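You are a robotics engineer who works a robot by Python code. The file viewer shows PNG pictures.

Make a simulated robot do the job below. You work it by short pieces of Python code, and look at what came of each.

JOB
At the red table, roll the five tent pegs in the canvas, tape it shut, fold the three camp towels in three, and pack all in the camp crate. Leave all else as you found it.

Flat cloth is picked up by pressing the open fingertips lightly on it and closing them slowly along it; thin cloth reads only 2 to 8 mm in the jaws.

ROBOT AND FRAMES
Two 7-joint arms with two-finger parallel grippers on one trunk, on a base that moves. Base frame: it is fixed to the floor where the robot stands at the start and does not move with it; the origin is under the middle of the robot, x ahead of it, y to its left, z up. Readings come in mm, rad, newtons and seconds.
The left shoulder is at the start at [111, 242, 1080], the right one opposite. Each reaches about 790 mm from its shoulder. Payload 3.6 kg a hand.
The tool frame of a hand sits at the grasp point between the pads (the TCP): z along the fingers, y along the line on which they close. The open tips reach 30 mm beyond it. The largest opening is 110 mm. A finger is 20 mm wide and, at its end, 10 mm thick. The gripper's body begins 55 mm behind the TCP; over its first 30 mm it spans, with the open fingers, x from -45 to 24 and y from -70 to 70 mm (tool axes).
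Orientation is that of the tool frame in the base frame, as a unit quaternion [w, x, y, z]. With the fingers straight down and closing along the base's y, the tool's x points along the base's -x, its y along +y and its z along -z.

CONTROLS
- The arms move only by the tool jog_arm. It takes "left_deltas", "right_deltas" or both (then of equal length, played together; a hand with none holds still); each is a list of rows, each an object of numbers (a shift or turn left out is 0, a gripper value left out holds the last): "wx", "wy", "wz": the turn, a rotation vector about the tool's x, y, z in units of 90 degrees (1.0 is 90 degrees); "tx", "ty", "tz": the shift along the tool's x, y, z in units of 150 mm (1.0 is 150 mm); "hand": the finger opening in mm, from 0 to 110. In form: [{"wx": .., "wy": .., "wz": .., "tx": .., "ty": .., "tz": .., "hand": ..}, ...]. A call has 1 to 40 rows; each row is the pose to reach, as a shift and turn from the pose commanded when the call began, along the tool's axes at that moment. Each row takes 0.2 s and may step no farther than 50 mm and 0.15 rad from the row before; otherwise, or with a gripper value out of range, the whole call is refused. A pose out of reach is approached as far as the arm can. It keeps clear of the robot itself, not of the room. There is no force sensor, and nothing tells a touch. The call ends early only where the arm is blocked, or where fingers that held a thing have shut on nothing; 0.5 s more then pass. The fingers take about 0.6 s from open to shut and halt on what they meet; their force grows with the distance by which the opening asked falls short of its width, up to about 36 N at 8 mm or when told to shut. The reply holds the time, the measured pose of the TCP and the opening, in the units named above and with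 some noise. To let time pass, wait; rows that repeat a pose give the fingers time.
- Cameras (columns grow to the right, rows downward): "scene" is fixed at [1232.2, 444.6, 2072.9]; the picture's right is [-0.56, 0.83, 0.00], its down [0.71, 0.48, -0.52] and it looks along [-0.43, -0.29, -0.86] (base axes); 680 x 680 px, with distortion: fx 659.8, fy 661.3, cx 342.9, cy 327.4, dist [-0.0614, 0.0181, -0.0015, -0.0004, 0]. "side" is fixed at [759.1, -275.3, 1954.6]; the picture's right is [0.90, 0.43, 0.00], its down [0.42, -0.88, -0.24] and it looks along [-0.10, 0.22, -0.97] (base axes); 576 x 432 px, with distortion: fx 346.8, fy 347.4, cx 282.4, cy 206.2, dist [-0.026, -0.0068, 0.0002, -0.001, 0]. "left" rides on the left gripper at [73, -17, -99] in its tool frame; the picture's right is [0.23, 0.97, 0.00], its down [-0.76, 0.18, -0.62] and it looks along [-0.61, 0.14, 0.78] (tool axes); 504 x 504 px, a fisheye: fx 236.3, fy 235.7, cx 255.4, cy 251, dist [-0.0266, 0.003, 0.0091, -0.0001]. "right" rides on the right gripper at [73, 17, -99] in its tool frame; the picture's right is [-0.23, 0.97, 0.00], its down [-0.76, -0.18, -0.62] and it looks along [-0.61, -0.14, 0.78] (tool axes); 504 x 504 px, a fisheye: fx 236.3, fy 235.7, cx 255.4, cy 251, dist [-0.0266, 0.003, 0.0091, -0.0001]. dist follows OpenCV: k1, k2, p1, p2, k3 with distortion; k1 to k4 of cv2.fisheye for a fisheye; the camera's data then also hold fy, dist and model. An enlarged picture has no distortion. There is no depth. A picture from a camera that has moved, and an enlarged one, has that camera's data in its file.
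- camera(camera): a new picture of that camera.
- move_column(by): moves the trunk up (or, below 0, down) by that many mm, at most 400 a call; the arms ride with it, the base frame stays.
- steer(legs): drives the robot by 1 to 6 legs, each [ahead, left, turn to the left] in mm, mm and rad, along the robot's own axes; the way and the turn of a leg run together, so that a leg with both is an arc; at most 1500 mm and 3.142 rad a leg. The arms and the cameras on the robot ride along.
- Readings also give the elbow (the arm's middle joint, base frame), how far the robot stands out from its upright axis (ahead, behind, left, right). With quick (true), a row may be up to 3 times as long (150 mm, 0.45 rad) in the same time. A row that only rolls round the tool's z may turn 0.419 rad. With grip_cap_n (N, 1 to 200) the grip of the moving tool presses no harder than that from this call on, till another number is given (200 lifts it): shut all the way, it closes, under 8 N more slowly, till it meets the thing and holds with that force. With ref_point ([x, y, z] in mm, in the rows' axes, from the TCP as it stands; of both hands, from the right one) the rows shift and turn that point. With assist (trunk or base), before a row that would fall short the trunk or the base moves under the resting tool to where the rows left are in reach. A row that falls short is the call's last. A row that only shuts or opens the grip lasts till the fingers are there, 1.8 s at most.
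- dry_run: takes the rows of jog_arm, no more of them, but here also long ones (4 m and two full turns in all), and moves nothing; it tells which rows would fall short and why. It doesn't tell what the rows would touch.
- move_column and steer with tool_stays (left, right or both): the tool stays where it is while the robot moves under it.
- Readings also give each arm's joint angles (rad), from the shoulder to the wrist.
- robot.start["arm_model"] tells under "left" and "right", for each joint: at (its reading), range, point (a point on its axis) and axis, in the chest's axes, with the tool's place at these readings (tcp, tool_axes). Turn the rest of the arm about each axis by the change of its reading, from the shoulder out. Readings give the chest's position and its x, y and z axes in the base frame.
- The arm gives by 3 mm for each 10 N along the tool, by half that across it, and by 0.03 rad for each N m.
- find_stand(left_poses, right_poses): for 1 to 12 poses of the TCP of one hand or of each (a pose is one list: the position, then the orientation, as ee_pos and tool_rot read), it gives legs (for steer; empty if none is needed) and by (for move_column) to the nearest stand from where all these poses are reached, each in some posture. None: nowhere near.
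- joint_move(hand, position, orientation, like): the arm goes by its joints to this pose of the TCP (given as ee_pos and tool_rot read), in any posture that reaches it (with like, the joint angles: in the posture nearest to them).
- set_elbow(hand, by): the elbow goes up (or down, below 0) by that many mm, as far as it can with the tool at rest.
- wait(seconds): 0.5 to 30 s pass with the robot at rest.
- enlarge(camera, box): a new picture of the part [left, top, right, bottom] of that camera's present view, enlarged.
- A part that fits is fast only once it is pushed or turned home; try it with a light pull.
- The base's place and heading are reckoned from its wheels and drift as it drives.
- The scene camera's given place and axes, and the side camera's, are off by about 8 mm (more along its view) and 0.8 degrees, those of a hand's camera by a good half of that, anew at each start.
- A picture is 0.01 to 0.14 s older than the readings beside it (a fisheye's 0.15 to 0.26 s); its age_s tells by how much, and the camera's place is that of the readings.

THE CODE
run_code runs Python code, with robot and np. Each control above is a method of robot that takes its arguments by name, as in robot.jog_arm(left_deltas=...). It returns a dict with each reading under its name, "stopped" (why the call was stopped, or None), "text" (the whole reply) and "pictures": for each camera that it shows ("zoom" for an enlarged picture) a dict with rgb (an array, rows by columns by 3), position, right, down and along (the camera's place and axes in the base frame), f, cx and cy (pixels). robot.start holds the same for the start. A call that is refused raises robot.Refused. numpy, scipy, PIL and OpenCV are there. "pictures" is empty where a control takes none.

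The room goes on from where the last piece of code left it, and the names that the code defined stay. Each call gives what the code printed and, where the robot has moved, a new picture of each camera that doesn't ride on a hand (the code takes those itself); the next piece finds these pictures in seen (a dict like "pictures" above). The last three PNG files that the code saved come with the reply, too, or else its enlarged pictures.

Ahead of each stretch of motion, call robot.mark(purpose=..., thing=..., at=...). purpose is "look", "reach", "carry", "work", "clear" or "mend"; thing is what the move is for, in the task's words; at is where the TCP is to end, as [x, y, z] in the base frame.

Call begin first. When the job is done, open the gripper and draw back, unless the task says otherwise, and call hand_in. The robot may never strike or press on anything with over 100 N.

Request:
begin()

```text
The code runs in /workdir/runs/start0.
time: 0.0
left_ee_pos: [431.4, 233.2, 1086.7]
left_tool_rot: [0.001, -0.003, 1.0, 0.002]
left_width: 109.9
left_joint angles: [2.578, 0.902, -1.817, 1.991, 2.855, -2.121, 1.805]
left_elbow: [273.0, 469.1, 1221.9]
right_ee_pos: [460.7, -540.7, 1087.1]
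right_tool_rot: [0.004, -0.003, 1.0, 0.0]
right_width: 109.9
right_joint angles: [2.108, 0.017, 1.26, 1.382, 0.386, 2.466, 0.695]
right_elbow: [407.0, -275.0, 1175.2]
trunk travel left (down, up): [-198.0, 565.0]
robot x, y, heading: [-2.2, -2.8, 0.003]
stands out: [520.0, 270.0, 540.0, 610.0]
chest position: [91.9, 0.0, 1085.0]
chest axes: [[0.9672, 0.0, -0.2541], [0.0, 1.0, 0.0], [0.2541, 0.0, 0.9672]]
at 0 s; pictures: scene, side
```

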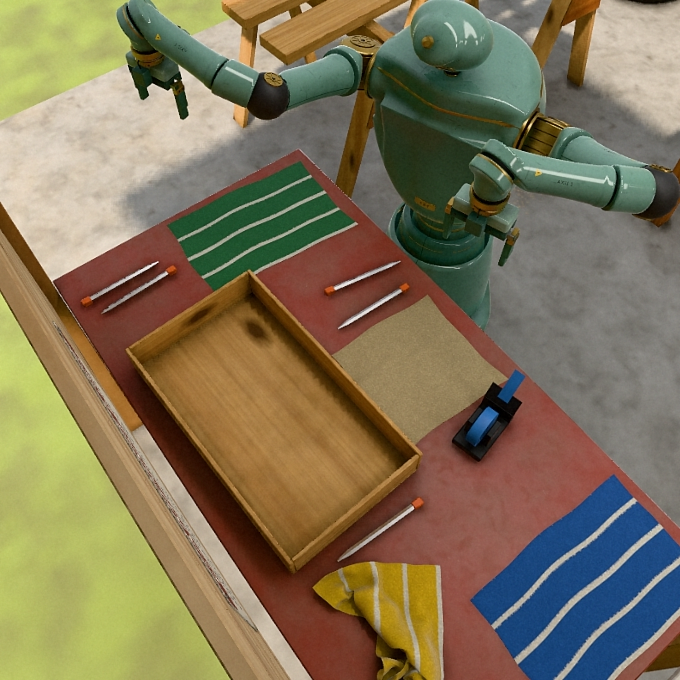

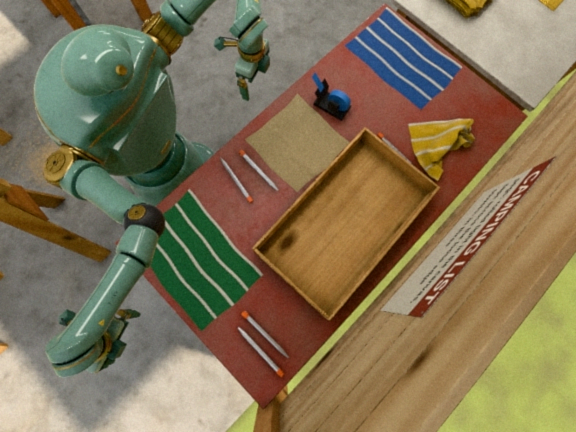

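```python
import json
s=robot.start
for k,v in s.items():
    if k!='pictures': print(k, v)
for k,p in s['pictures'].items():
    print(k,{a:(b if a!='rgb' else b.shape) for a,b in p.items()})
r=robot.enlarge(camera='side', box=[370,140,570,330])
r=robot.enlarge(camera='scene', box=[420,340,560,480])
r=robot.enlarge(camera='scene', box=[290,510,480,680])
```

```text
stopped None
text time: 0.0
left_ee_pos: [431.4, 233.2, 1086.7]
left_tool_rot: [0.001, -0.003, 1.0, 0.002]
left_width: 109.9
left_joint angles: [2.578, 0.902, -1.817, 1.991, 2.855, -2.121, 1.805]
left_elbow: [273.0, 469.1, 1221.9]
right_ee_pos: [460.7, -540.7, 1087.1]
right_tool_rot: [0.004, -0.003, 1.0, 0.0]
right_width: 109.9
right_joint angles: [2.108, 0.017, 1.26, 1.382, 0.386, 2.466, 0.695]
right_elbow: [407.0, -275.0, 1175.2]
trunk travel left (down, up): [-198.0, 565.0]
robot x, y, heading: [-2.2, -2.8, 0.003]
stands out: [520.0, 270.0, 540.0, 610.0]
chest position: [91.9, 0.0, 1085.0]
chest axes: [[0.9672, 0.0, -0.2541], [0.0, 1.0, 0.0], [0.2541, 0.0, 0.9672]]
time 0.0
left_ee_pos [431.4, 233.2, 1086.7]
left_tool_rot [0.001, -0.003, 1.0, 0.002]
left_width 109.9
left_joint angles [2.578, 0.902, -1.817, 1.991, 2.855, -2.121, 1.805]
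left_elbow [273.0, 469.1, 1221.9]
right_ee_pos [460.7, -540.7, 1087.1]
right_tool_rot [0.004, -0.003, 1.0, 0.0]
right_width 109.9
right_joint angles [2.108, 0.017, 1.26, 1.382, 0.386, 2.466, 0.695]
right_elbow [407.0, -275.0, 1175.2]
trunk travel left (down, up) [-198.0, 565.0]
robot x, y, heading [-2.2, -2.8, 0.003]
stands out [520.0, 270.0, 540.0, 610.0]
chest position [91.9, 0.0, 1085.0]
chest axes [[0.9672, 0.0, -0.2541], [0.0, 1.0, 0.0], [0.2541, 0.0, 0.9672]]
arm_model {'left': {'at': [2.57768, 0.90286, -1.81619, 1.99177, 2.85501, -2.12005, 1.80519], 'range': [[-1.15192, 2.96706], [-0.40143, 2.56563], [-2.56563, 2.56563], [0.03491, 2.51327], [-2.86234, 2.86234], [-2.86234, 2.86234], [-3.00197, 3.00197]], 'point': [[19.3, 173.7, 0.1], [19.3, 241.7, 0.1], [50.2, 315.2, 49.1], [140.3, 469.2, 178.5], [195.4, 402.8, 222.1], [278.4, 232.6, 272.1], [292.4, 232.8, 218.9]], 'axis': [[0.0, -1.0, 0.0], [-0.8455, 0.0, 0.534], [-0.3307, -0.7851, -0.5236], [0.7183, 0.1504, -0.6793], [-0.4235, 0.8692, -0.2553], [-0.9435, 0.1945, 0.2682], [-0.2561, -0.0034, 0.9667]], 'slides': [False, False, False, False, False, False, False], 'tcp': [327.0, 233.2, 88.4], 'tool_axes': [[-0.9666, -0.0057, -0.2561], [-0.0064, 1.0, 0.0018], [0.2561, 0.0034, -0.9667]]}, 'right': {'at': [2.10766, 0.01833, 1.26083, 1.38195, 0.38624, 2.46632, 0.69551], 'range': [[-1.15192, 2.96706], [-0.40143, 2.56563], [-2.56563, 2.56563], [0.03491, 2.51327], [-2.86234, 2.86234], [-2.86234, 2.86234], [-3.00197, 3.00197]], 'point': [[19.2, -173.7, 0.1], [19.2, -241.7, 0.1], [99.6, -243.4, 48.1], [282.2, -275.1, 167.2], [307.1, -357.0, 212.3], [305.8, -540.8, 279.8], [320.1, -540.8, 226.7]], 'axis': [[0.0, -1.0, 0.0], [0.512, 0.0, -0.859], [0.8588, -0.0183, 0.5119], [0.4828, -0.3049, -0.8209], [-0.0068, -0.9387, 0.3446],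 [0.6695, -0.6616, -0.3376], [0.261, 0.0007, -0.9653]], 'slides': [False, False, False, False, False, False, False], 'tcp': [355.4, -540.7, 96.4], 'tool_axes': [[-0.9653, -0.0051, -0.261], [-0.0051, 1.0, -0.0007], [0.261, 0.0007, -0.9653]]}}
scene {'position': array([1232.2,  444.6, 2072.9]), 'right': array([-0.5575,  0.8302,  0.    ]), 'down': array([ 0.7109,  0.4774, -0.5165]), 'along': array([-0.4288, -0.288 , -0.8563]), 'f': 659.8, 'cx': 342.9, 'cy': 327.4, 'fy': 661.3, 'dist': array([-0.0614,  0.0181, -0.0015, -0.0004,  0.    ]), 'model': 'radial', 'age_s': 0.101, 'rgb': (680, 680, 3)}
right {'position': array([ 386.4, -524.6, 1185.8]), 'right': array([2.226e-01, 9.749e-01, 3.000e-04]), 'down': array([ 0.759 , -0.1736,  0.6274]), 'along': array([ 0.6117, -0.1395, -0.7787]), 'f': 236.3, 'cx': 255.4, 'cy': 251.0, 'fy': 235.7, 'dist': array([-0.0266,  0.003 ,  0.0091, -0.0001]), 'model': 'fisheye', 'age_s': 0.171, 'rgb': (504, 504, 3)}
left {'position': array([ 358.3,  215.7, 1185.6]), 'right': array([-0.2323,  0.9726,  0.0018]), 'down': array([0.7606, 0.1805, 0.6237]), 'along': array([ 0.6063,  0.1462, -0.7817]), 'f': 236.3, 'cx': 255.4, 'cy': 251.0, 'fy': 235.7, 'dist': array([-0.0266,  0.003 ,  0.0091, -0.0001]), 'model': 'fisheye', 'age_s': 0.212, 'rgb': (504, 504, 3)}
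side {'position': array([ 759.1, -275.3, 1954.6]), 'right': array([0.9029, 0.4299, 0.    ]), 'down': array([ 0.4171, -0.876 , -0.2421]), 'along': array([-0.1041,  0.2186, -0.9702]), 'f': 346.8, 'cx': 282.4, 'cy': 206.2, 'fy': 347.4, 'dist': array([-0.026 , -0.0068,  0.0002, -0.001 ,  0.    ]), 'model': 'radial', 'age_s': 0.109, 'rgb': (432, 576, 3)}
at 0 s; pictures: 002_zoom.png, 003_zoom.png, 004_zoom.png
```

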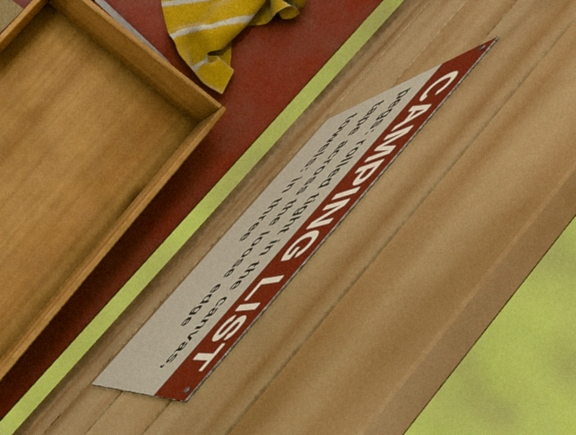

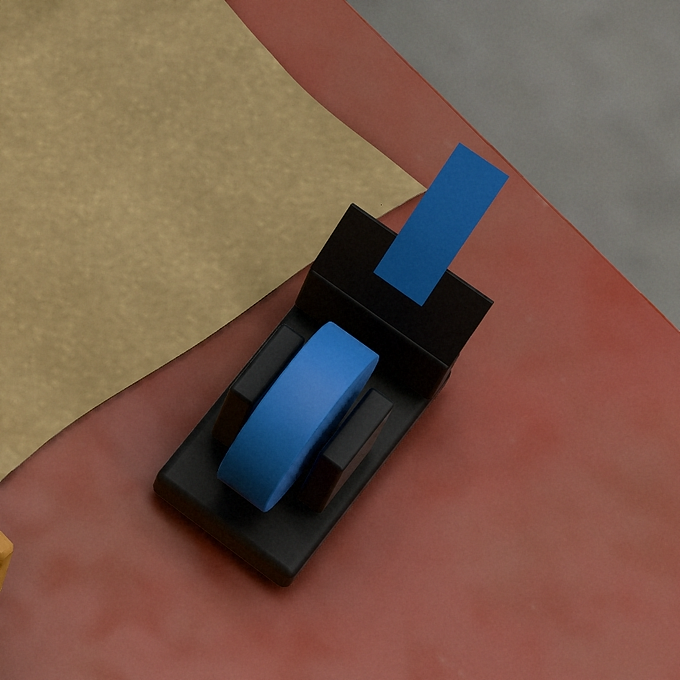

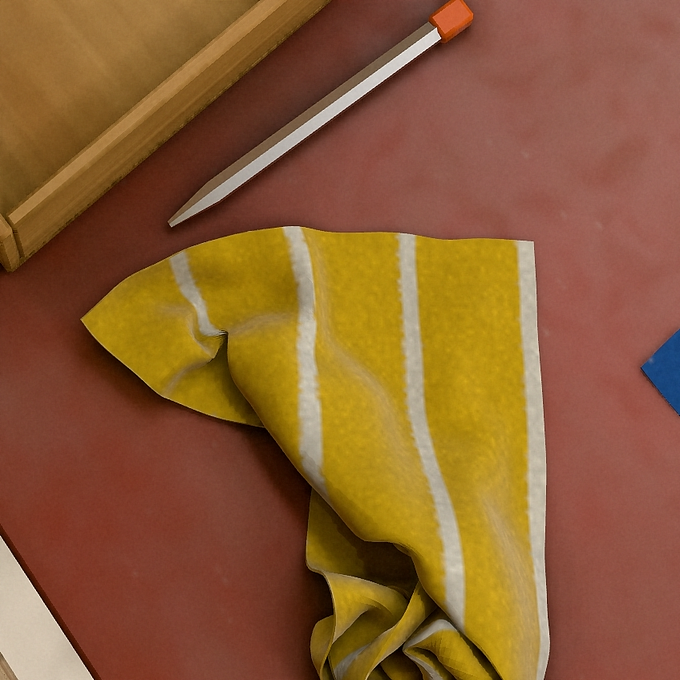

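```python
import cv2
from PIL import Image
from scipy.spatial.transform import Rotation as Rot
def Rcam(p): return np.stack([p['right'],p['down'],p['along']],1)
def Kmat(p): return np.array([[p['f'],0,p['cx']],[0,p.get('fy',p['f']),p['cy']],[0,0,1.]])
def ray(p,uv):
    uv=np.array(uv,float).reshape(-1,1,2); K=Kmat(p)
    if p.get('model')=='fisheye':
        n=cv2.fisheye.undistortPoints(uv,K,np.array(p['dist'],float).reshape(4,1))
    elif 'dist' in p and p['dist'] is not None:
        n=cv2.undistortPoints(uv,K,np.array(p['dist'],float))
    else:
        n=cv2.undistortPoints(uv,K,None)
    n=n.reshape(-1,2); d=np.c_[n,np.ones(len(n))]@Rcam(p).T
    return d/np.linalg.norm(d,axis=1,keepdims=True)
def onz(p,uv,z):
    d=ray(p,uv); t=(z-p['position'][2])/d[:,2]
    o=p['position']+d*t[:,None]
    return o[0] if np.ndim(uv)==1 else o
def proj(p,X):
    X=np.array(X,float); c=(X.reshape(-1,3)-p['position'])@Rcam(p); K=Kmat(p)
    if p.get('model')=='fisheye':
        r=np.hypot(c[:,0],c[:,1]); th=np.arctan2(r,c[:,2]); k=p['dist']
        thd=th*(1+k[0]*th**2+k[1]*th**4+k[2]*th**6+k[3]*th**8)
        s=thd/np.maximum(r,1e-9)
        uv=np.c_[K[0,0]*c[:,0]*s+K[0,2],K[1,1]*c[:,1]*s+K[1,2]]
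    else:
        d=p.get('dist'); d=np.zeros(5) if d is None else np.array(d,float)
        x=c[:,0]/c[:,2]; y=c[:,1]/c[:,2]; r2=x*x+y*y
        f=1+d[0]*r2+d[1]*r2**2+d[4]*r2**3
        xd=x*f+2*d[2]*x*y+d[3]*(r2+2*x*x); yd=y*f+d[2]*(r2+2*y*y)+2*d[3]*x*y
        uv=np.c_[K[0,0]*xd+K[0,2],K[1,1]*yd+K[1,2]]
    return uv[0] if X.ndim==1 else uv
def tri(obs):
    A=np.zeros((3,3)); b=np.zeros(3); L=[]
    for p,uv in obs:
        d=ray(p,uv)[0]; M=np.eye(3)-np.outer(d,d); A+=M; b+=M@p['position']; L.append((M,p['position']))
    X=np.linalg.solve(A,b)
    return X,[round(float(np.linalg.norm(M@(X-o))),1) for M,o in L]
def save(a,name): Image.fromarray(np.ascontiguousarray(a)).save(name)
def ortho(p,x0,x1,y0,y1,z,s=1.0,grid=50):
    # top view: up=+x, left=+y
    xs=np.arange(x1,x0,-1/s); ys=np.arange(y1,y0,-1/s)
    XX,YY=np.meshgrid(xs,ys,indexing='ij')
    P=np.stack([XX,YY,np.full_like(XX,z)],-1).reshape(-1,3)
    uv=proj(p,P).reshape(len(xs),len(ys),2).astype(np.float32)
    im=cv2.remap(p['rgb'],uv[...,0],uv[...,1],cv2.INTER_CUBIC)
    if grid:
        ov=im.copy()
        for x in np.arange(np.ceil(x0/grid)*grid,x1,grid):
            r=int(round((x1-x)*s)); cv2.line(ov,(0,r),(im.shape[1],r),(255,255,255),1)
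        for y in np.arange(np.ceil(y0/grid)*grid,y1,grid):
            c=int(round((y1-y)*s)); cv2.line(ov,(c,0),(c,im.shape[0]),(255,255,255),1)
        im=cv2.addWeighted(im,0.75,ov,0.25,0)
        st=grid if grid*s>=40 else 2*grid
        for x in np.arange(np.ceil(x0/st)*st,x1,st):
            cv2.putText(im,str(int(x)),(2,int(round((x1-x)*s))-2),0,0.38,(0,255,255),1)
        for y in np.arange(np.ceil(y0/st)*st,y1,st):
            cv2.putText(im,str(int(y)),(int(round((y1-y)*s))+2,12),0,0.38,(0,255,255),1)
    return im
np.set_printoptions(precision=1,suppress=True,linewidth=160)
P0=robot.start['pictures']
sc,sd=P0['scene'],P0['side']
for n,a,b in [('tablecorner',(300,150),(143,277)),('greenA',(300,161),(146,272)),('green',(357,224),(190,190)),('green2',(167,225),(201,329)),('canvas',(428,295),(245,139)),('blue',(614,474),(346,44)),('blue2',(471,600),(421,108)),('yel',(313,588),(438,180)),('peg',(329,291),(250,200)),('peg',(405,288),(242,153)),('peg',(85,301),(280,373)),('peg',(171,270),(245,314)),('crate',(250,271),(254,249)),('crate',(127,349),(328,320)),('crate',(421,454),(365,128)),('crate',(294,562),(439,187)),('tcorner',(53,281),(264,405))]:
    print(n,*tri([(sc,a),(sd,b)]))
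z=robot.enlarge(camera='side', box=[370,150,560,325])['pictures']['zoom']
print({k:v for k,v in z.items() if k!='rgb'})
save(np.hstack([P0['left']['rgb'],P0['right']['rgb']]),'hands.png')
im=z['rgb']
M=cv2.getRotationMatrix2D((im.shape[1]/2,im.shape[0]/2),132,1.2)
save(cv2.resize(cv2.warpAffine(im,M,im.shape[1::-1]),None,fx=1.5,fy=2.5),'sign.png')
```

```text
tablecorner [ 296.6 -383.8  855.8] [60.0, 60.0]
greenA [ 290.7 -378.1  818.4] [49.8, 49.8]
green [ 336.7 -108.3  825.4] [7.0, 7.0]
green2 [ 591.  -490.3  822.6] [14.7, 14.7]
canvas [419.3 139.7 822.9] [6.7, 6.7]
blue [586.2 658.5 825.7] [3.3, 3.3]
blue2 [942.8 536.1 809.2] [5.7, 5.7]
yel [1086.4  288.8  828.1] [6.1, 6.1]
peg [536.9 -52.5 825.1] [7.8, 7.8]
peg [434.7  87.  826.4] [6.5, 6.5]
peg [ 865.5 -499.6  817.9] [13.0, 13.0]
peg [ 691.6 -390.   825.2] [12.0, 12.0]
crate [ 630.6 -198.8  895.5] [6.5, 6.5]
crate [ 922.5 -293.2  882.6] [9.3, 9.3]
crate [783.6 326.  889. ] [4.9, 4.9]
crate [1078.6  241.5  883.4] [2.7, 2.7]
tcorner [ 864.3 -603.8  814.2] [16.7, 16.7]
{'position': array([ 759.1, -275.3, 1954.6]), 'right': array([0.9, 0.4, 0. ]), 'down': array([ 0.4, -0.9, -0.2]), 'along': array([-0.1,  0.2, -1. ]), 'f': 842.0, 'cx': -165.1, 'cy': 139.4, 'age_s': 0.109}
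at 0 s; pictures: hands.png, sign.png
```

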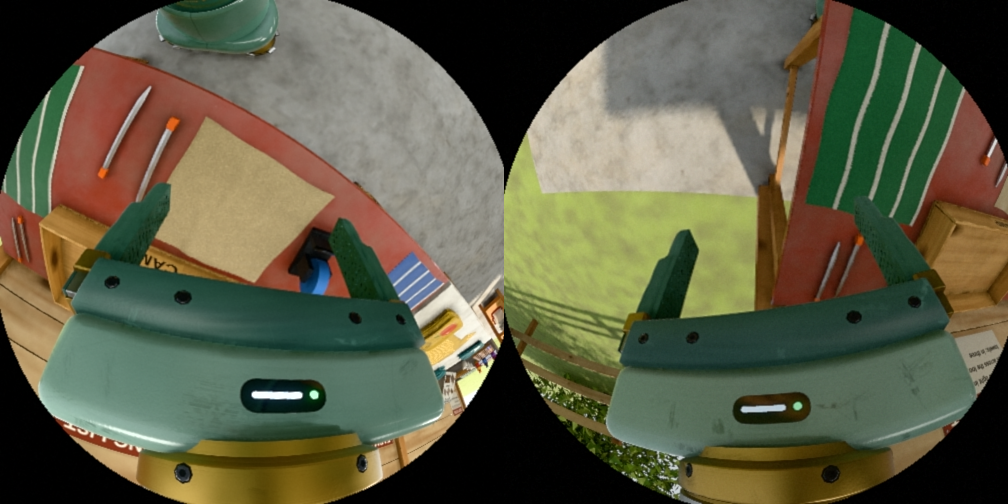

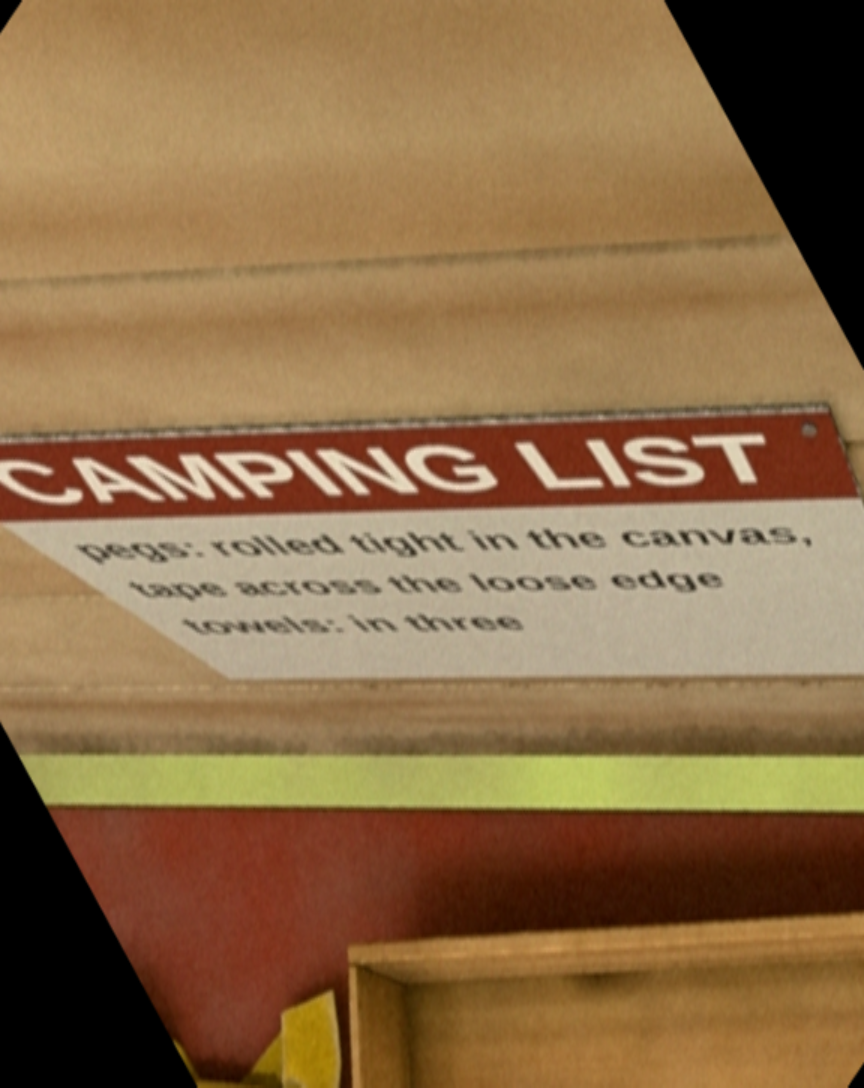

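```python
save(ortho(sc,150,1350,-700,950,822,0.7,100),'o1.png')
save(ortho(sd,150,1350,-700,950,822,0.7,100),'o2.png')
r=robot.enlarge(camera='side', box=[330,0,576,190])
save(r['pictures']['zoom']['rgb'],'z.png')
```

```text
at 0 s; pictures: o1.png, o2.png, z.png
```

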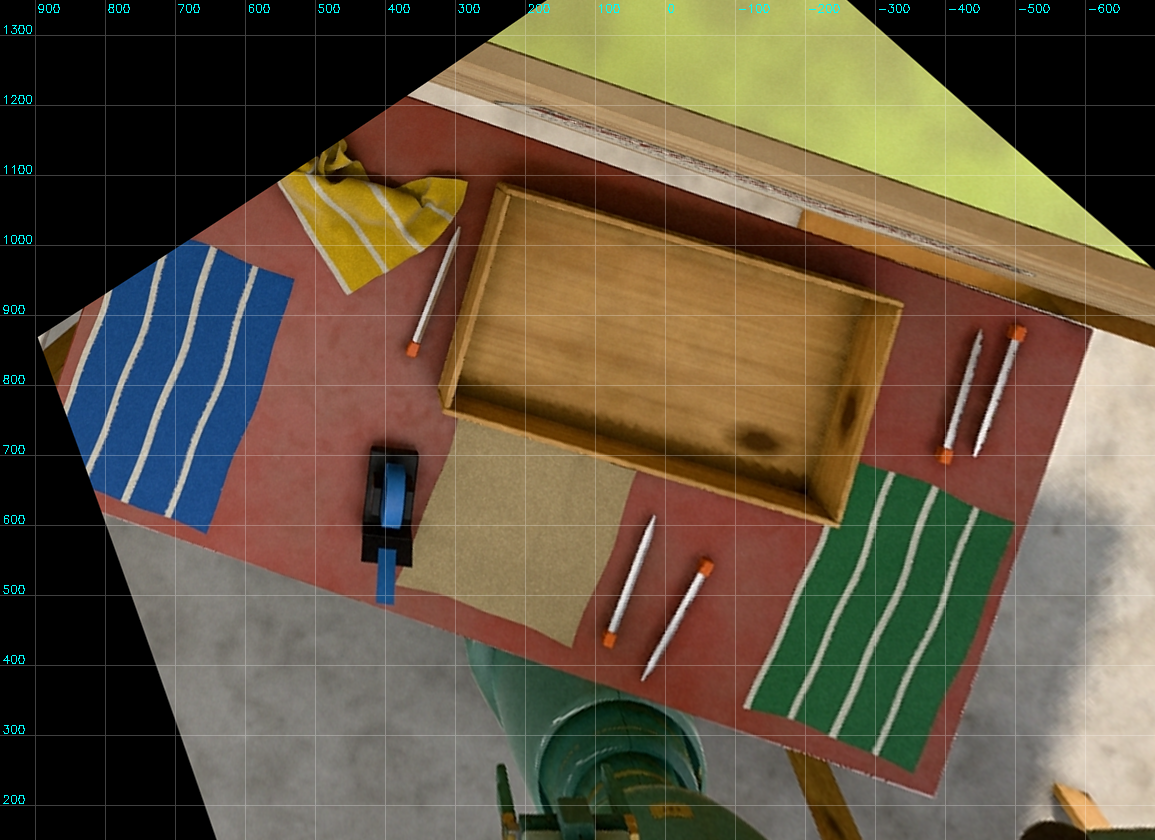

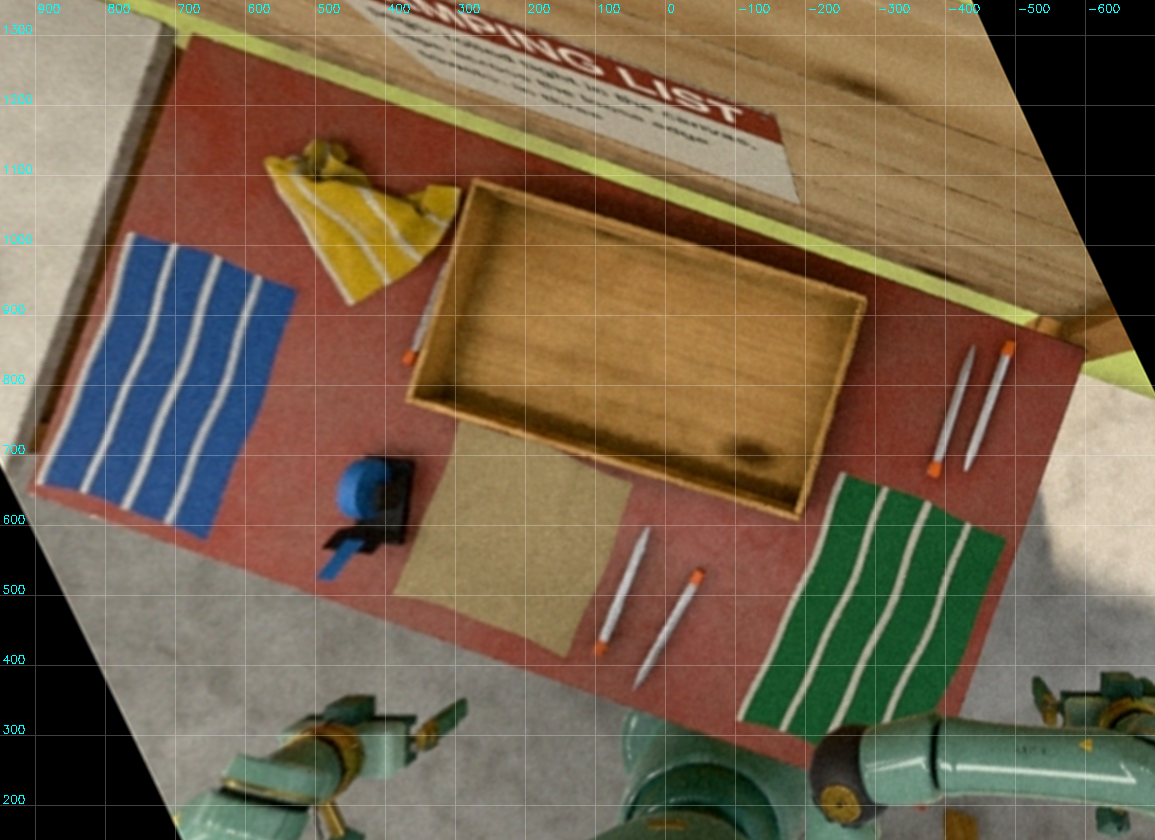

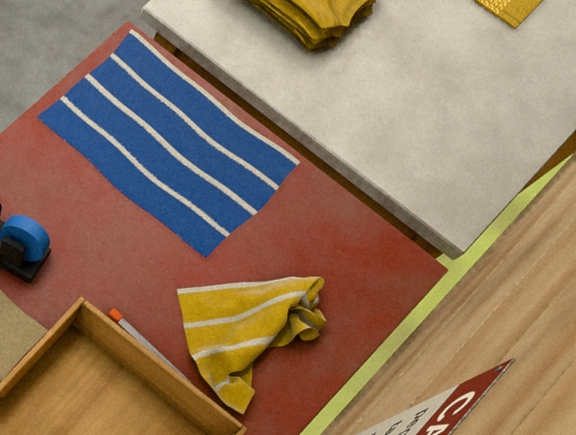

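```python
def zoom(cam,box):
    return robot.enlarge(camera=cam, box=[int(b) for b in box])['pictures']['zoom']
Z={}
Z['sd_tape']=zoom('side',[285,60,381,132])
Z['sc_peg']=zoom('scene',[315,240,435,360])
Z['l_can']=zoom('left',[90,70,370,350])
for k in Z: save(Z[k]['rgb'],k+'.png'); print(k,Z[k]['rgb'].shape,{a:b for a,b in Z[k].items() if a!='rgb'})
```

```text
sd_tape (435, 576, 3) {'position': array([ 759.1, -275.3, 1954.6]), 'right': array([0.9, 0.4, 0. ]), 'down': array([ 0.4, -0.9, -0.2]), 'along': array([-0.1,  0.2, -1. ]), 'f': 2063.4, 'cx': -15.7, 'cy': 875.9, 'age_s': 0.109}
sc_peg (680, 680, 3) {'position': array([1232.2,  444.6, 2072.9]), 'right': array([-0.6,  0.8,  0. ]), 'down': array([ 0.7,  0.5, -0.5]), 'along': array([-0.4, -0.3, -0.9]), 'f': 3732.8, 'cx': 157.7, 'cy': 494.6, 'age_s': 0.101}
l_can (504, 504, 3) {'position': array([ 358.3,  215.7, 1185.6]), 'right': array([-0.2,  1. ,  0. ]), 'down': array([0.8, 0.2, 0.6]), 'along': array([ 0.6,  0.1, -0.8]), 'f': 266.9, 'cx': 315.9, 'cy': 350.3, 'age_s': 0.212}
at 0 s; pictures: sd_tape.png, sc_peg.png, l_can.png
```

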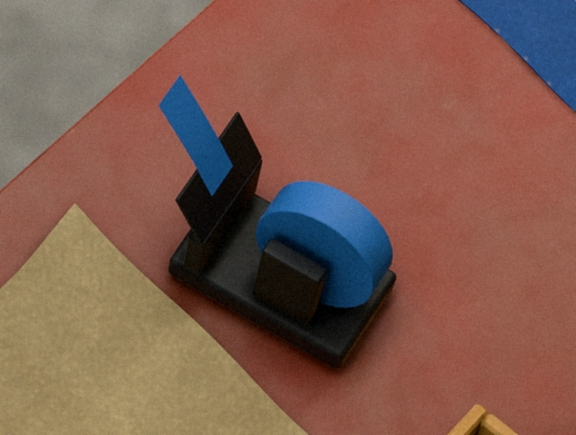

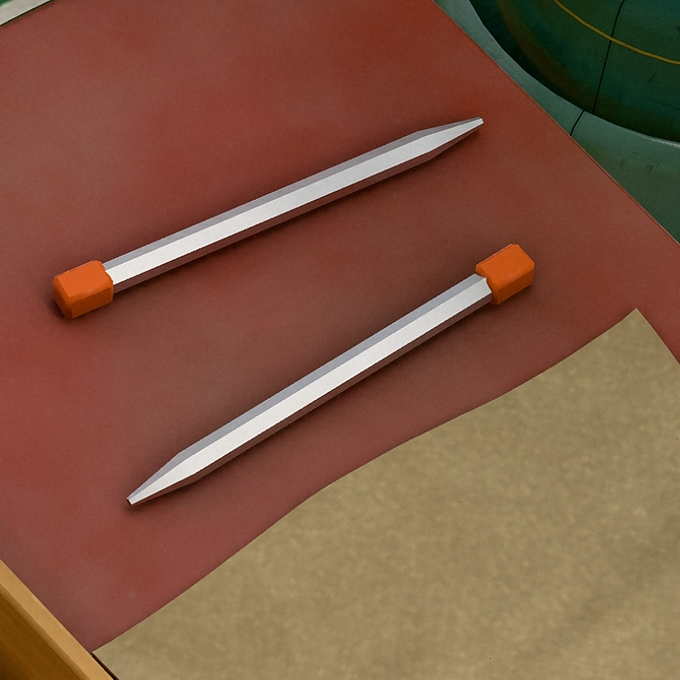

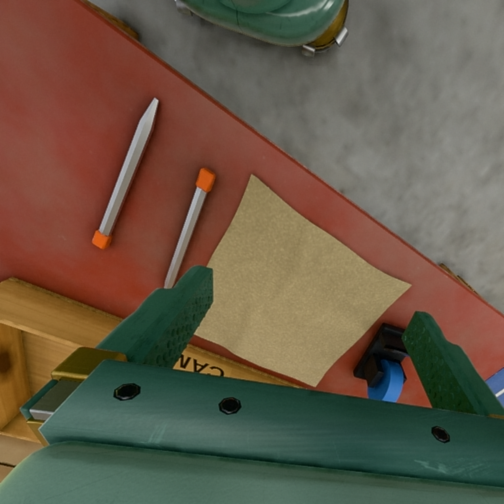

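```python
Z['sc_tape']=zoom('scene',[420,340,560,480])
Z['sc_yel']=zoom('scene',[290,510,480,680])
Z['sd_peg']=zoom('side',[180,110,340,230])
Z['sd_r']=zoom('side',[180,280,350,410])
Z['sc_r']=zoom('scene',[45,205,215,375])
for k in ['sd_peg','sd_r','sc_r']: save(Z[k]['rgb'],k+'.png')
```

```text
at 0 s; pictures: sd_peg.png, sd_r.png, sc_r.png
```

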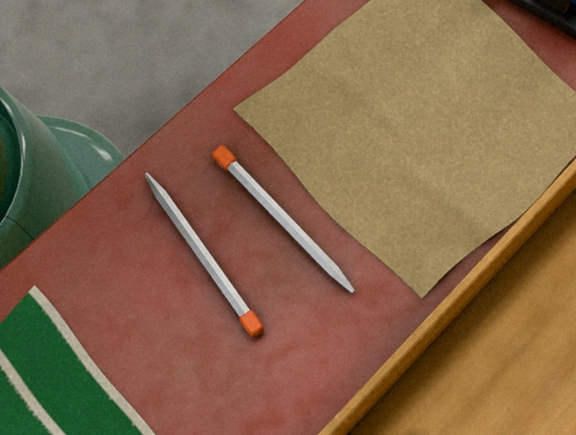

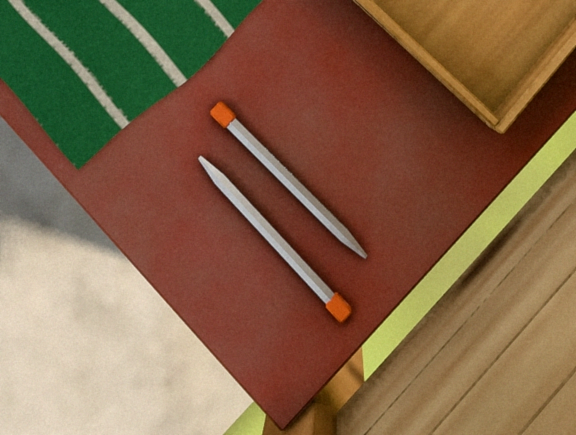

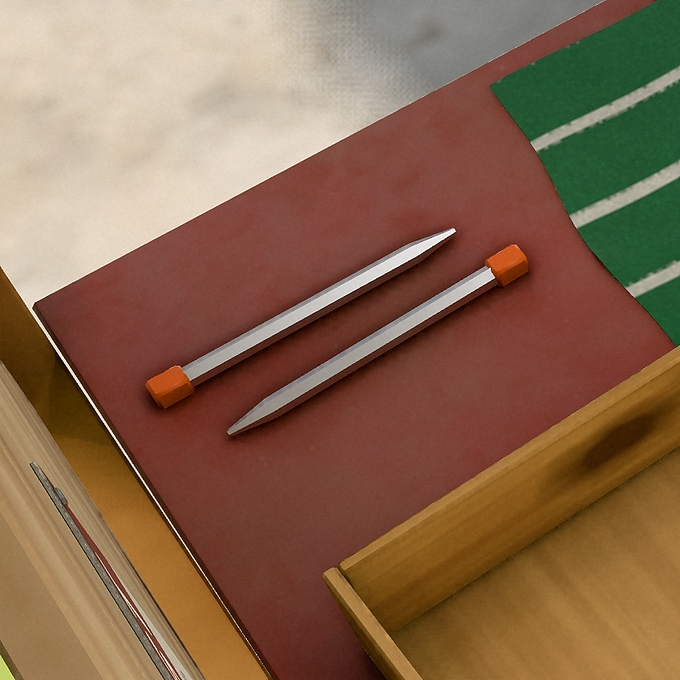

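```python
Z['sd_l']=zoom('side',[335,0,515,195])
Z['sc_b']=zoom('scene',[460,460,680,680])
Z['r_g']=zoom('right',[250,0,504,310])
for k in ['sd_l','sc_b','r_g']: save(Z[k]['rgb'],k+'.png')
```

```text
at 0 s; pictures: sd_l.png, sc_b.png, r_g.png
```

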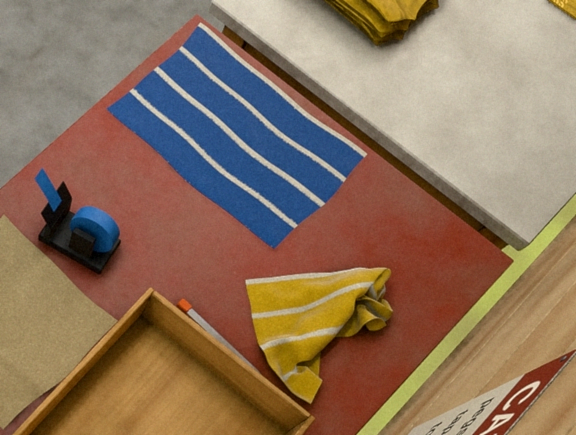

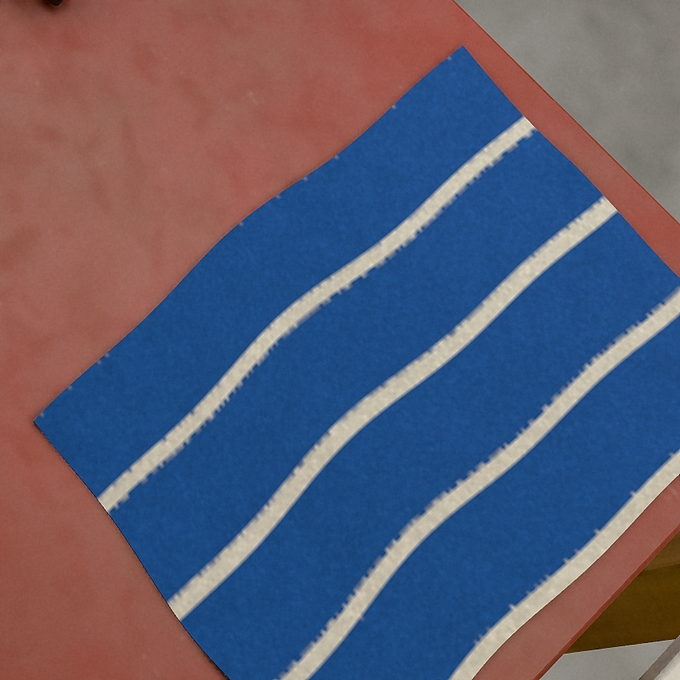

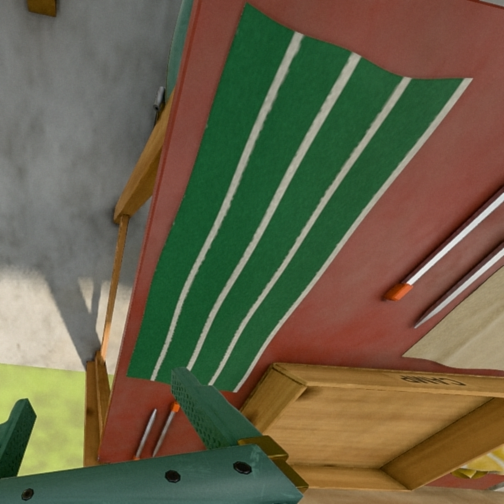

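```python
from scipy.optimize import least_squares
Z['sc']=sc; Z['sd']=sd; Z['l']=P0['left']; Z['r']=P0['right']
camof=lambda k:{'sc':'scene','sd':'side','l':'left','r':'right'}[k.split('_')[0]]
pts={
'Atip':(6,[('sc_peg',482,121),('sd_peg',147,174),('l_can',156,98)]),
'Ahead':(8,[('sc_peg',83,289),('sd_peg',251,323),('l_can',101,239),('r_g',398,292)]),
'Btip':(6,[('sc_peg',130,501),('sd_peg',353,292),('r_g',416,326)]),
'Bhead':(8,[('sc_peg',506,274),('sd_peg',224,157),('l_can',205,180)]),
'cNR':(2,[('sc_peg',637,308),('sd_peg',233,109),('l_can',251,174)]),
'cNL':(2,[('sc_tape',427,190),('sd_tape',75,204),('l_can',411,285)]),
'cFR':(2,[('sd_peg',422,298),('r_g',402,357)]),
'gNL':(2,[('sd_peg',34,286),('r_g',473,79),('sc',357.5,224)]),
'gNR':(2,[('r_g',247,3),('sc',300,161)]),
'gFR':(2,[('sd_r',77,169),('sc_r',490,85),('r_g',128,376)]),
'Chead':(8,[('sd_r',222,114),('sc_r',507,265),('r_g',176,408)]),
'Ctip':(6,[('sd_r',366,257),('sc_r',229,433)]),
'Dhead':(8,[('sd_r',338,307),('sc_r',169,387)]),
'Dtip':(6,[('sd_r',200,158),('sc_r',455,231),('r_g',155,410)]),
'tFR':(0,[('sd_r',282,430),('sc_r',33,306)]),
'bNR':(2,[('sd_l',108,109),('sc_b',464,46)]),
'bFR':(2,[('sd_l',275,248),('sc_b',33,422)]),
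'y1':(2,[('sd_l',246,280),('sc_yel',534,241)]),
'y2':(None,[('sd_l',310,404),('sc_yel',80,320)]),
'tp1':(None,[('sd_tape',180,75),('sc_tape',509,177)]),
'tp2':(None,[('sd_tape',159,106),('sc_tape',459,143)]),
'tp3':(None,[('sd_tape',233,166),('sc_tape',422,306)]),
'tp4':(None,[('sd_tape',213,196),('sc_tape',374,272)]),
'lg1':(None,[('sd_tape',238,112),('sc_tape',493,302)]),
'lg2':(None,[('sd_tape',177,201),('sc_tape',352,203)]),
'lg3':(None,[('sd_tape',262,158),('sc_tape',449,367)]),
'lg4':(None,[('sd_tape',202,243),('sc_tape',311,270)]),
'krNR':(None,[('r_g',274,362),('sc',250,270.5),('sd',254,249)]),
'krFR':(None,[('sd_r',502,133),('sc_r',324,572)]),
'krNL':(None,[('sd_l',151,288),('sc',421.5,454)]),
}
cams=['scene','side','left','right']
def corr(p,c):
    # c: rotvec (camera axes, rad), shift (camera axes, mm)
    R=Rcam(p); R2=R@Rot.from_rotvec(c[:3]).as_matrix(); q=dict(p)
    q['position']=p['position']+R@c[3:]; q['right'],q['down'],q['along']=R2.T
    return q
names=list(pts)
X0=np.array([tri([(Z[k],(u,v)) for k,u,v in pts[n][1]])[0] for n in names])
def res(x):
    C={c:x[6*i:6*i+6] for i,c in enumerate(cams)}; zt=x[24]; X=x[25:].reshape(-1,3); r=[]
    for c in cams:
        sa,sp=(np.radians(0.6),6) if c in('scene','side') else (np.radians(0.35),4)
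        r+=list(C[c][:3]/sa)+list(C[c][3:]/sp)
    for n,Xi in zip(names,X):
        h,ob=pts[n]
        if h is not None: r.append((Xi[2]-zt-h)/1.0)
        for k,u,v in ob:
            r+=list((proj(corr(Z[k],C[camof(k)]),Xi)-[u,v])/(1.5 if '_' in k else 1.0))
    return np.array(r)
sol=least_squares(res,np.r_[np.zeros(24),820,X0.ravel()],x_scale=np.r_[np.tile([.01,.01,.01,5,5,5],4),5,np.full(X0.size,5)],loss='soft_l1')
x=sol.x; CC={c:x[6*i:6*i+6].copy() for i,c in enumerate(cams)}; zt=x[24]; PT=dict(zip(names,x[25:].reshape(-1,3)))
print('rms',np.sqrt(np.mean(sol.fun**2)),'zt',zt, 'sd',np.sqrt(np.diag(np.linalg.inv(sol.jac.T@sol.jac)))[24:28])
for c in cams: print(c,np.degrees(CC[c][:3]).round(2).tolist(),CC[c][3:])
for n in names: print(n,PT[n],[ (k,(proj(corr(Z[k],CC[camof(k)]),PT[n])-[u,v]).round(1).tolist()) for k,u,v in pts[n][1]])
```

```text
rms 0.854863805765071 zt 801.8680854874095 sd [4.7 4.  3.4 4.8]
scene [-0.23, 0.39, 0.04] [5.3 1.1 3.4]
side [0.03, 0.18, -0.67] [ 4.8  1.4 -1.4]
left [-0.18, -0.04, 0.11] [-0.6  3.3  0.2]
right [0.22, -0.17, -0.14] [-2.1 -2.6 -1.2]
Atip [369.5  48.3 807.8] [('sc_peg', [-0.2, 0.2]), ('sd_peg', [-1.1, -0.6]), ('l_can', [-0.0, 0.5])]
Ahead [533.7 -42.1 809.7] [('sc_peg', [-0.0, -0.1]), ('sd_peg', [0.7, 0.4]), ('l_can', [-0.1, -0.3]), ('r_g', [0.5, -0.1])]
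Btip [605.6  29.2 808.1] [('sc_peg', [0.2, 0.1]), ('sd_peg', [-0.6, -0.6]), ('r_g', [-1.1, 1.2])]
Bhead [431.5  97.  809.8] [('sc_peg', [0.0, -0.3]), ('sd_peg', [0.5, 0.2]), ('l_can', [0.2, -0.0])]
cNR [412.9 148.5 804.1] [('sc_peg', [-0.1, 0.6]), ('sd_peg', [-0.4, -0.3]), ('l_can', [-0.3, -0.7])]
cNL [503.8 402.3 803.3] [('sc_tape', [-0.1, -0.6]), ('sd_tape', [0.3, -0.3]), ('l_can', [0.2, 1.5])]
cFR [668.4  54.  803.9] [('sd_peg', [0.2, 0.1]), ('r_g', [-0.1, -0.6])]
gNL [ 327.4 -100.1  803.8] [('sd_peg', [0.5, 0.1]), ('r_g', [-0.0, -0.2]), ('sc', [-0.2, -0.3])]
gNR [ 233.4 -341.1  803.9] [('r_g', [-0.1, -0.0]), ('sc', [0.1, 0.1])]
gFR [ 591.9 -488.6  803.8] [('sd_r', [0.3, -0.4]), ('sc_r', [0.2, -0.2]), ('r_g', [-1.9, 0.9])]
Chead [ 693.7 -383.4  810. ] [('sd_r', [0.7, 0.3]), ('sc_r', [0.3, -0.2]), ('r_g', [-0.7, -0.8])]
Ctip [ 872. -438.  808.] [('sd_r', [-0.7, -0.1]), ('sc_r', [-0.1, 0.4])]
Dhead [ 868.5 -487.9  809.9] [('sd_r', [0.4, 0.8]), ('sc_r', [0.5, -0.1])]
Dtip [ 691.8 -427.9  807.9] [('sd_r', [-0.6, -0.8]), ('sc_r', [-0.9, 0.2]), ('r_g', [0.8, -0.7])]
tFR [ 869.4 -603.   801.6] [('sd_r', [1.4, 0.2]), ('sc_r', [0.2, -0.8])]
bNR [577.5 675.7 803.9] [('sd_l', [-1.1, -0.6]), ('sc_b', [-0.2, 0.4])]
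bFR [946.1 545.8 804. ] [('sd_l', [-0.1, 1.4]), ('sc_b', [0.3, 0.0])]
y1 [921.7 470.  803.9] [('sd_l', [-0.4, 0.1]), ('sc_yel', [-0.0, 0.1])]
y2 [1088.1  297.6  828.1] [('sd_l', [0.4, 0.7]), ('sc_yel', [0.2, -0.1])]
tp1 [549.5 432.  924.4] [('sd_tape', [0.1, 0.2]), ('sc_tape', [0.1, -0.1])]
tp2 [547.1 408.3 924.9] [('sd_tape', [-0.1, -0.1]), ('sc_tape', [-0.1, 0.1])]
tp3 [592.1 427.1 870.3] [('sd_tape', [-0.1, -0.1]), ('sc_tape', [-0.1, 0.0])]
tp4 [589.6 403.5 870.8] [('sd_tape', [-0.3, -0.4]), ('sc_tape', [-0.3, 0.2])]
lg1 [582.5 450.9 886.1] [('sd_tape', [0.1, 0.1]), ('sc_tape', [0.1, -0.1])]
lg2 [574.4 382.1 885.7] [('sd_tape', [-0.4, -0.7]), ('sc_tape', [-0.5, 0.3])]
lg3 [603.5 448.6 856.6] [('sd_tape', [0.1, 0.1]), ('sc_tape', [0.1, -0.1])]
lg4 [595.3 380.6 856. ] [('sd_tape', [0.6, 1.0]), ('sc_tape', [0.7, -0.4])]
krNR [ 605.8 -214.5  834.7] [('r_g', [1.9, -0.1]), ('sc', [-0.2, 1.3]), ('sd', [-9.5, 4.4])]
krFR [ 929.  -280.7  887.3] [('sd_r', [-0.3, -0.4]), ('sc_r', [-0.3, 0.1])]
krNL [783.7 338.7 885.5] [('sd_l', [0.3, 0.5]), ('sc', [0.3, -0.1])]
at 0 s; pictures: none, as the robot has not moved
```

```python
pts['krNR']=(None,[('sc',250,270.5),('sd',254,249)])
sol=least_squares(res,sol.x,x_scale=np.r_[np.tile([.01,.01,.01,5,5,5],4),5,np.full(X0.size,5)],loss='soft_l1')
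x=sol.x; CC={c:x[6*i:6*i+6].copy() for i,c in enumerate(cams)}; zt=x[24]; PT=dict(zip(names,x[25:].reshape(-1,3)))
print('rms',np.sqrt(np.mean(sol.fun**2)),'zt',zt)
for c in cams: print(c,np.degrees(CC[c][:3]).round(2).tolist(),CC[c][3:])
C=lambda k: corr(Z[k],CC[camof(k)])
e1=onz(C('sc'),(300,150),zt); e2=onz(C('sd_l'),(197,15),zt); e3=onz(C('sd_l'),(513,261),zt); e4=PT['tFR']
print(e1,e2,e3,e4)
TH=-np.arctan2(((e2-e1)+(e3-e4))[0],((e2-e1)+(e3-e4))[1]); print(np.degrees(TH))
RT=Rot.from_euler('z',TH).as_matrix()
T=lambda X: np.array(X,float)@RT     # base -> table axes (u,v,z)
B=lambda X: np.array(X,float)@RT.T   # table -> base
print([T(e) for e in (e1,e2,e3,e4)])
for n in names: print(n,T(PT[n]))
def tcam(p):
    q=dict(p)
    for k in ('position','right','down','along'): q[k]=T(p[k])
    return q
save(ortho(tcam(C('sc')),-900,700,-1100,900,0,0.5,100),'o1.png')
save(ortho(tcam(C('sd')),-900,700,-1100,1300,0,0.45,100),'o2.png')
save(ortho(tcam(C('l')),-500,900,-600,1400,0,0.5,100),'o3.png')
```

```text
rms 0.36302759990183764 zt 802.095511931839
scene [-0.22, 0.4, 0.05] [5.1 1.2 3.7]
side [-0.01, 0.18, -0.65] [ 4.7  0.3 -1.2]
left [-0.18, -0.04, 0.12] [-0.5  3.4  0.1]
right [0.3, -0.14, -0.11] [-2.7 -2.3 -1. ]
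[ 198.4 -366.2  802.1] [646.7 937.4 802.1] [1318.1  706.   802.1] [ 869.  -602.8  801.8]
-18.956440415112514
[array([ 306.7, -281.9,  802.1]), array([ 307.1, 1096.7,  802.1]), array([1017.3, 1095.9,  802.1]), array([1017.7, -287.8,  801.8])]
Atip [333.7 165.9 808.1]
Ahead [518.3 133.6 810. ]
Btip [563.1 224.4 808.3]
Bhead [376.5 232.  810. ]
cNR [342.2 274.7 804.4]
cNL [345.9 544.2 803.5]
cFR [614.5 268.2 804.1]
gNL [341.9  11.9 804. ]
gNR [ 331.3 -246.9  804.1]
gFR [ 718.2 -269.7  804.1]
Chead [ 780.3 -137.2  810.2]
Ctip [ 966.6 -131.   808.3]
Dhead [ 979.5 -179.2  810.1]
Dtip [ 792.9 -179.9  808.1]
tFR [1017.7 -287.8  801.8]
bNR [326.9 826.6 804.2]
bFR [717.5 823.4 804.2]
y1 [719.1 743.8 804.2]
y2 [932.4 634.7 828.4]
tp1 [379.4 587.1 924.6]
tp2 [384.9 563.9 925.1]
tp3 [421.3 596.3 870.6]
tp4 [426.6 573.1 871.1]
lg1 [404.6 615.6 886.3]
lg2 [419.2 547.9 886. ]
lg3 [425.1 620.3 856.8]
lg4 [439.4 553.3 856.3]
krNR [657.3  25.3 885.9]
krFR [969.5  36.4 887.7]
krNL [631.2 574.9 885.8]
at 0 s; pictures: o1.png, o2.png, o3.png
```

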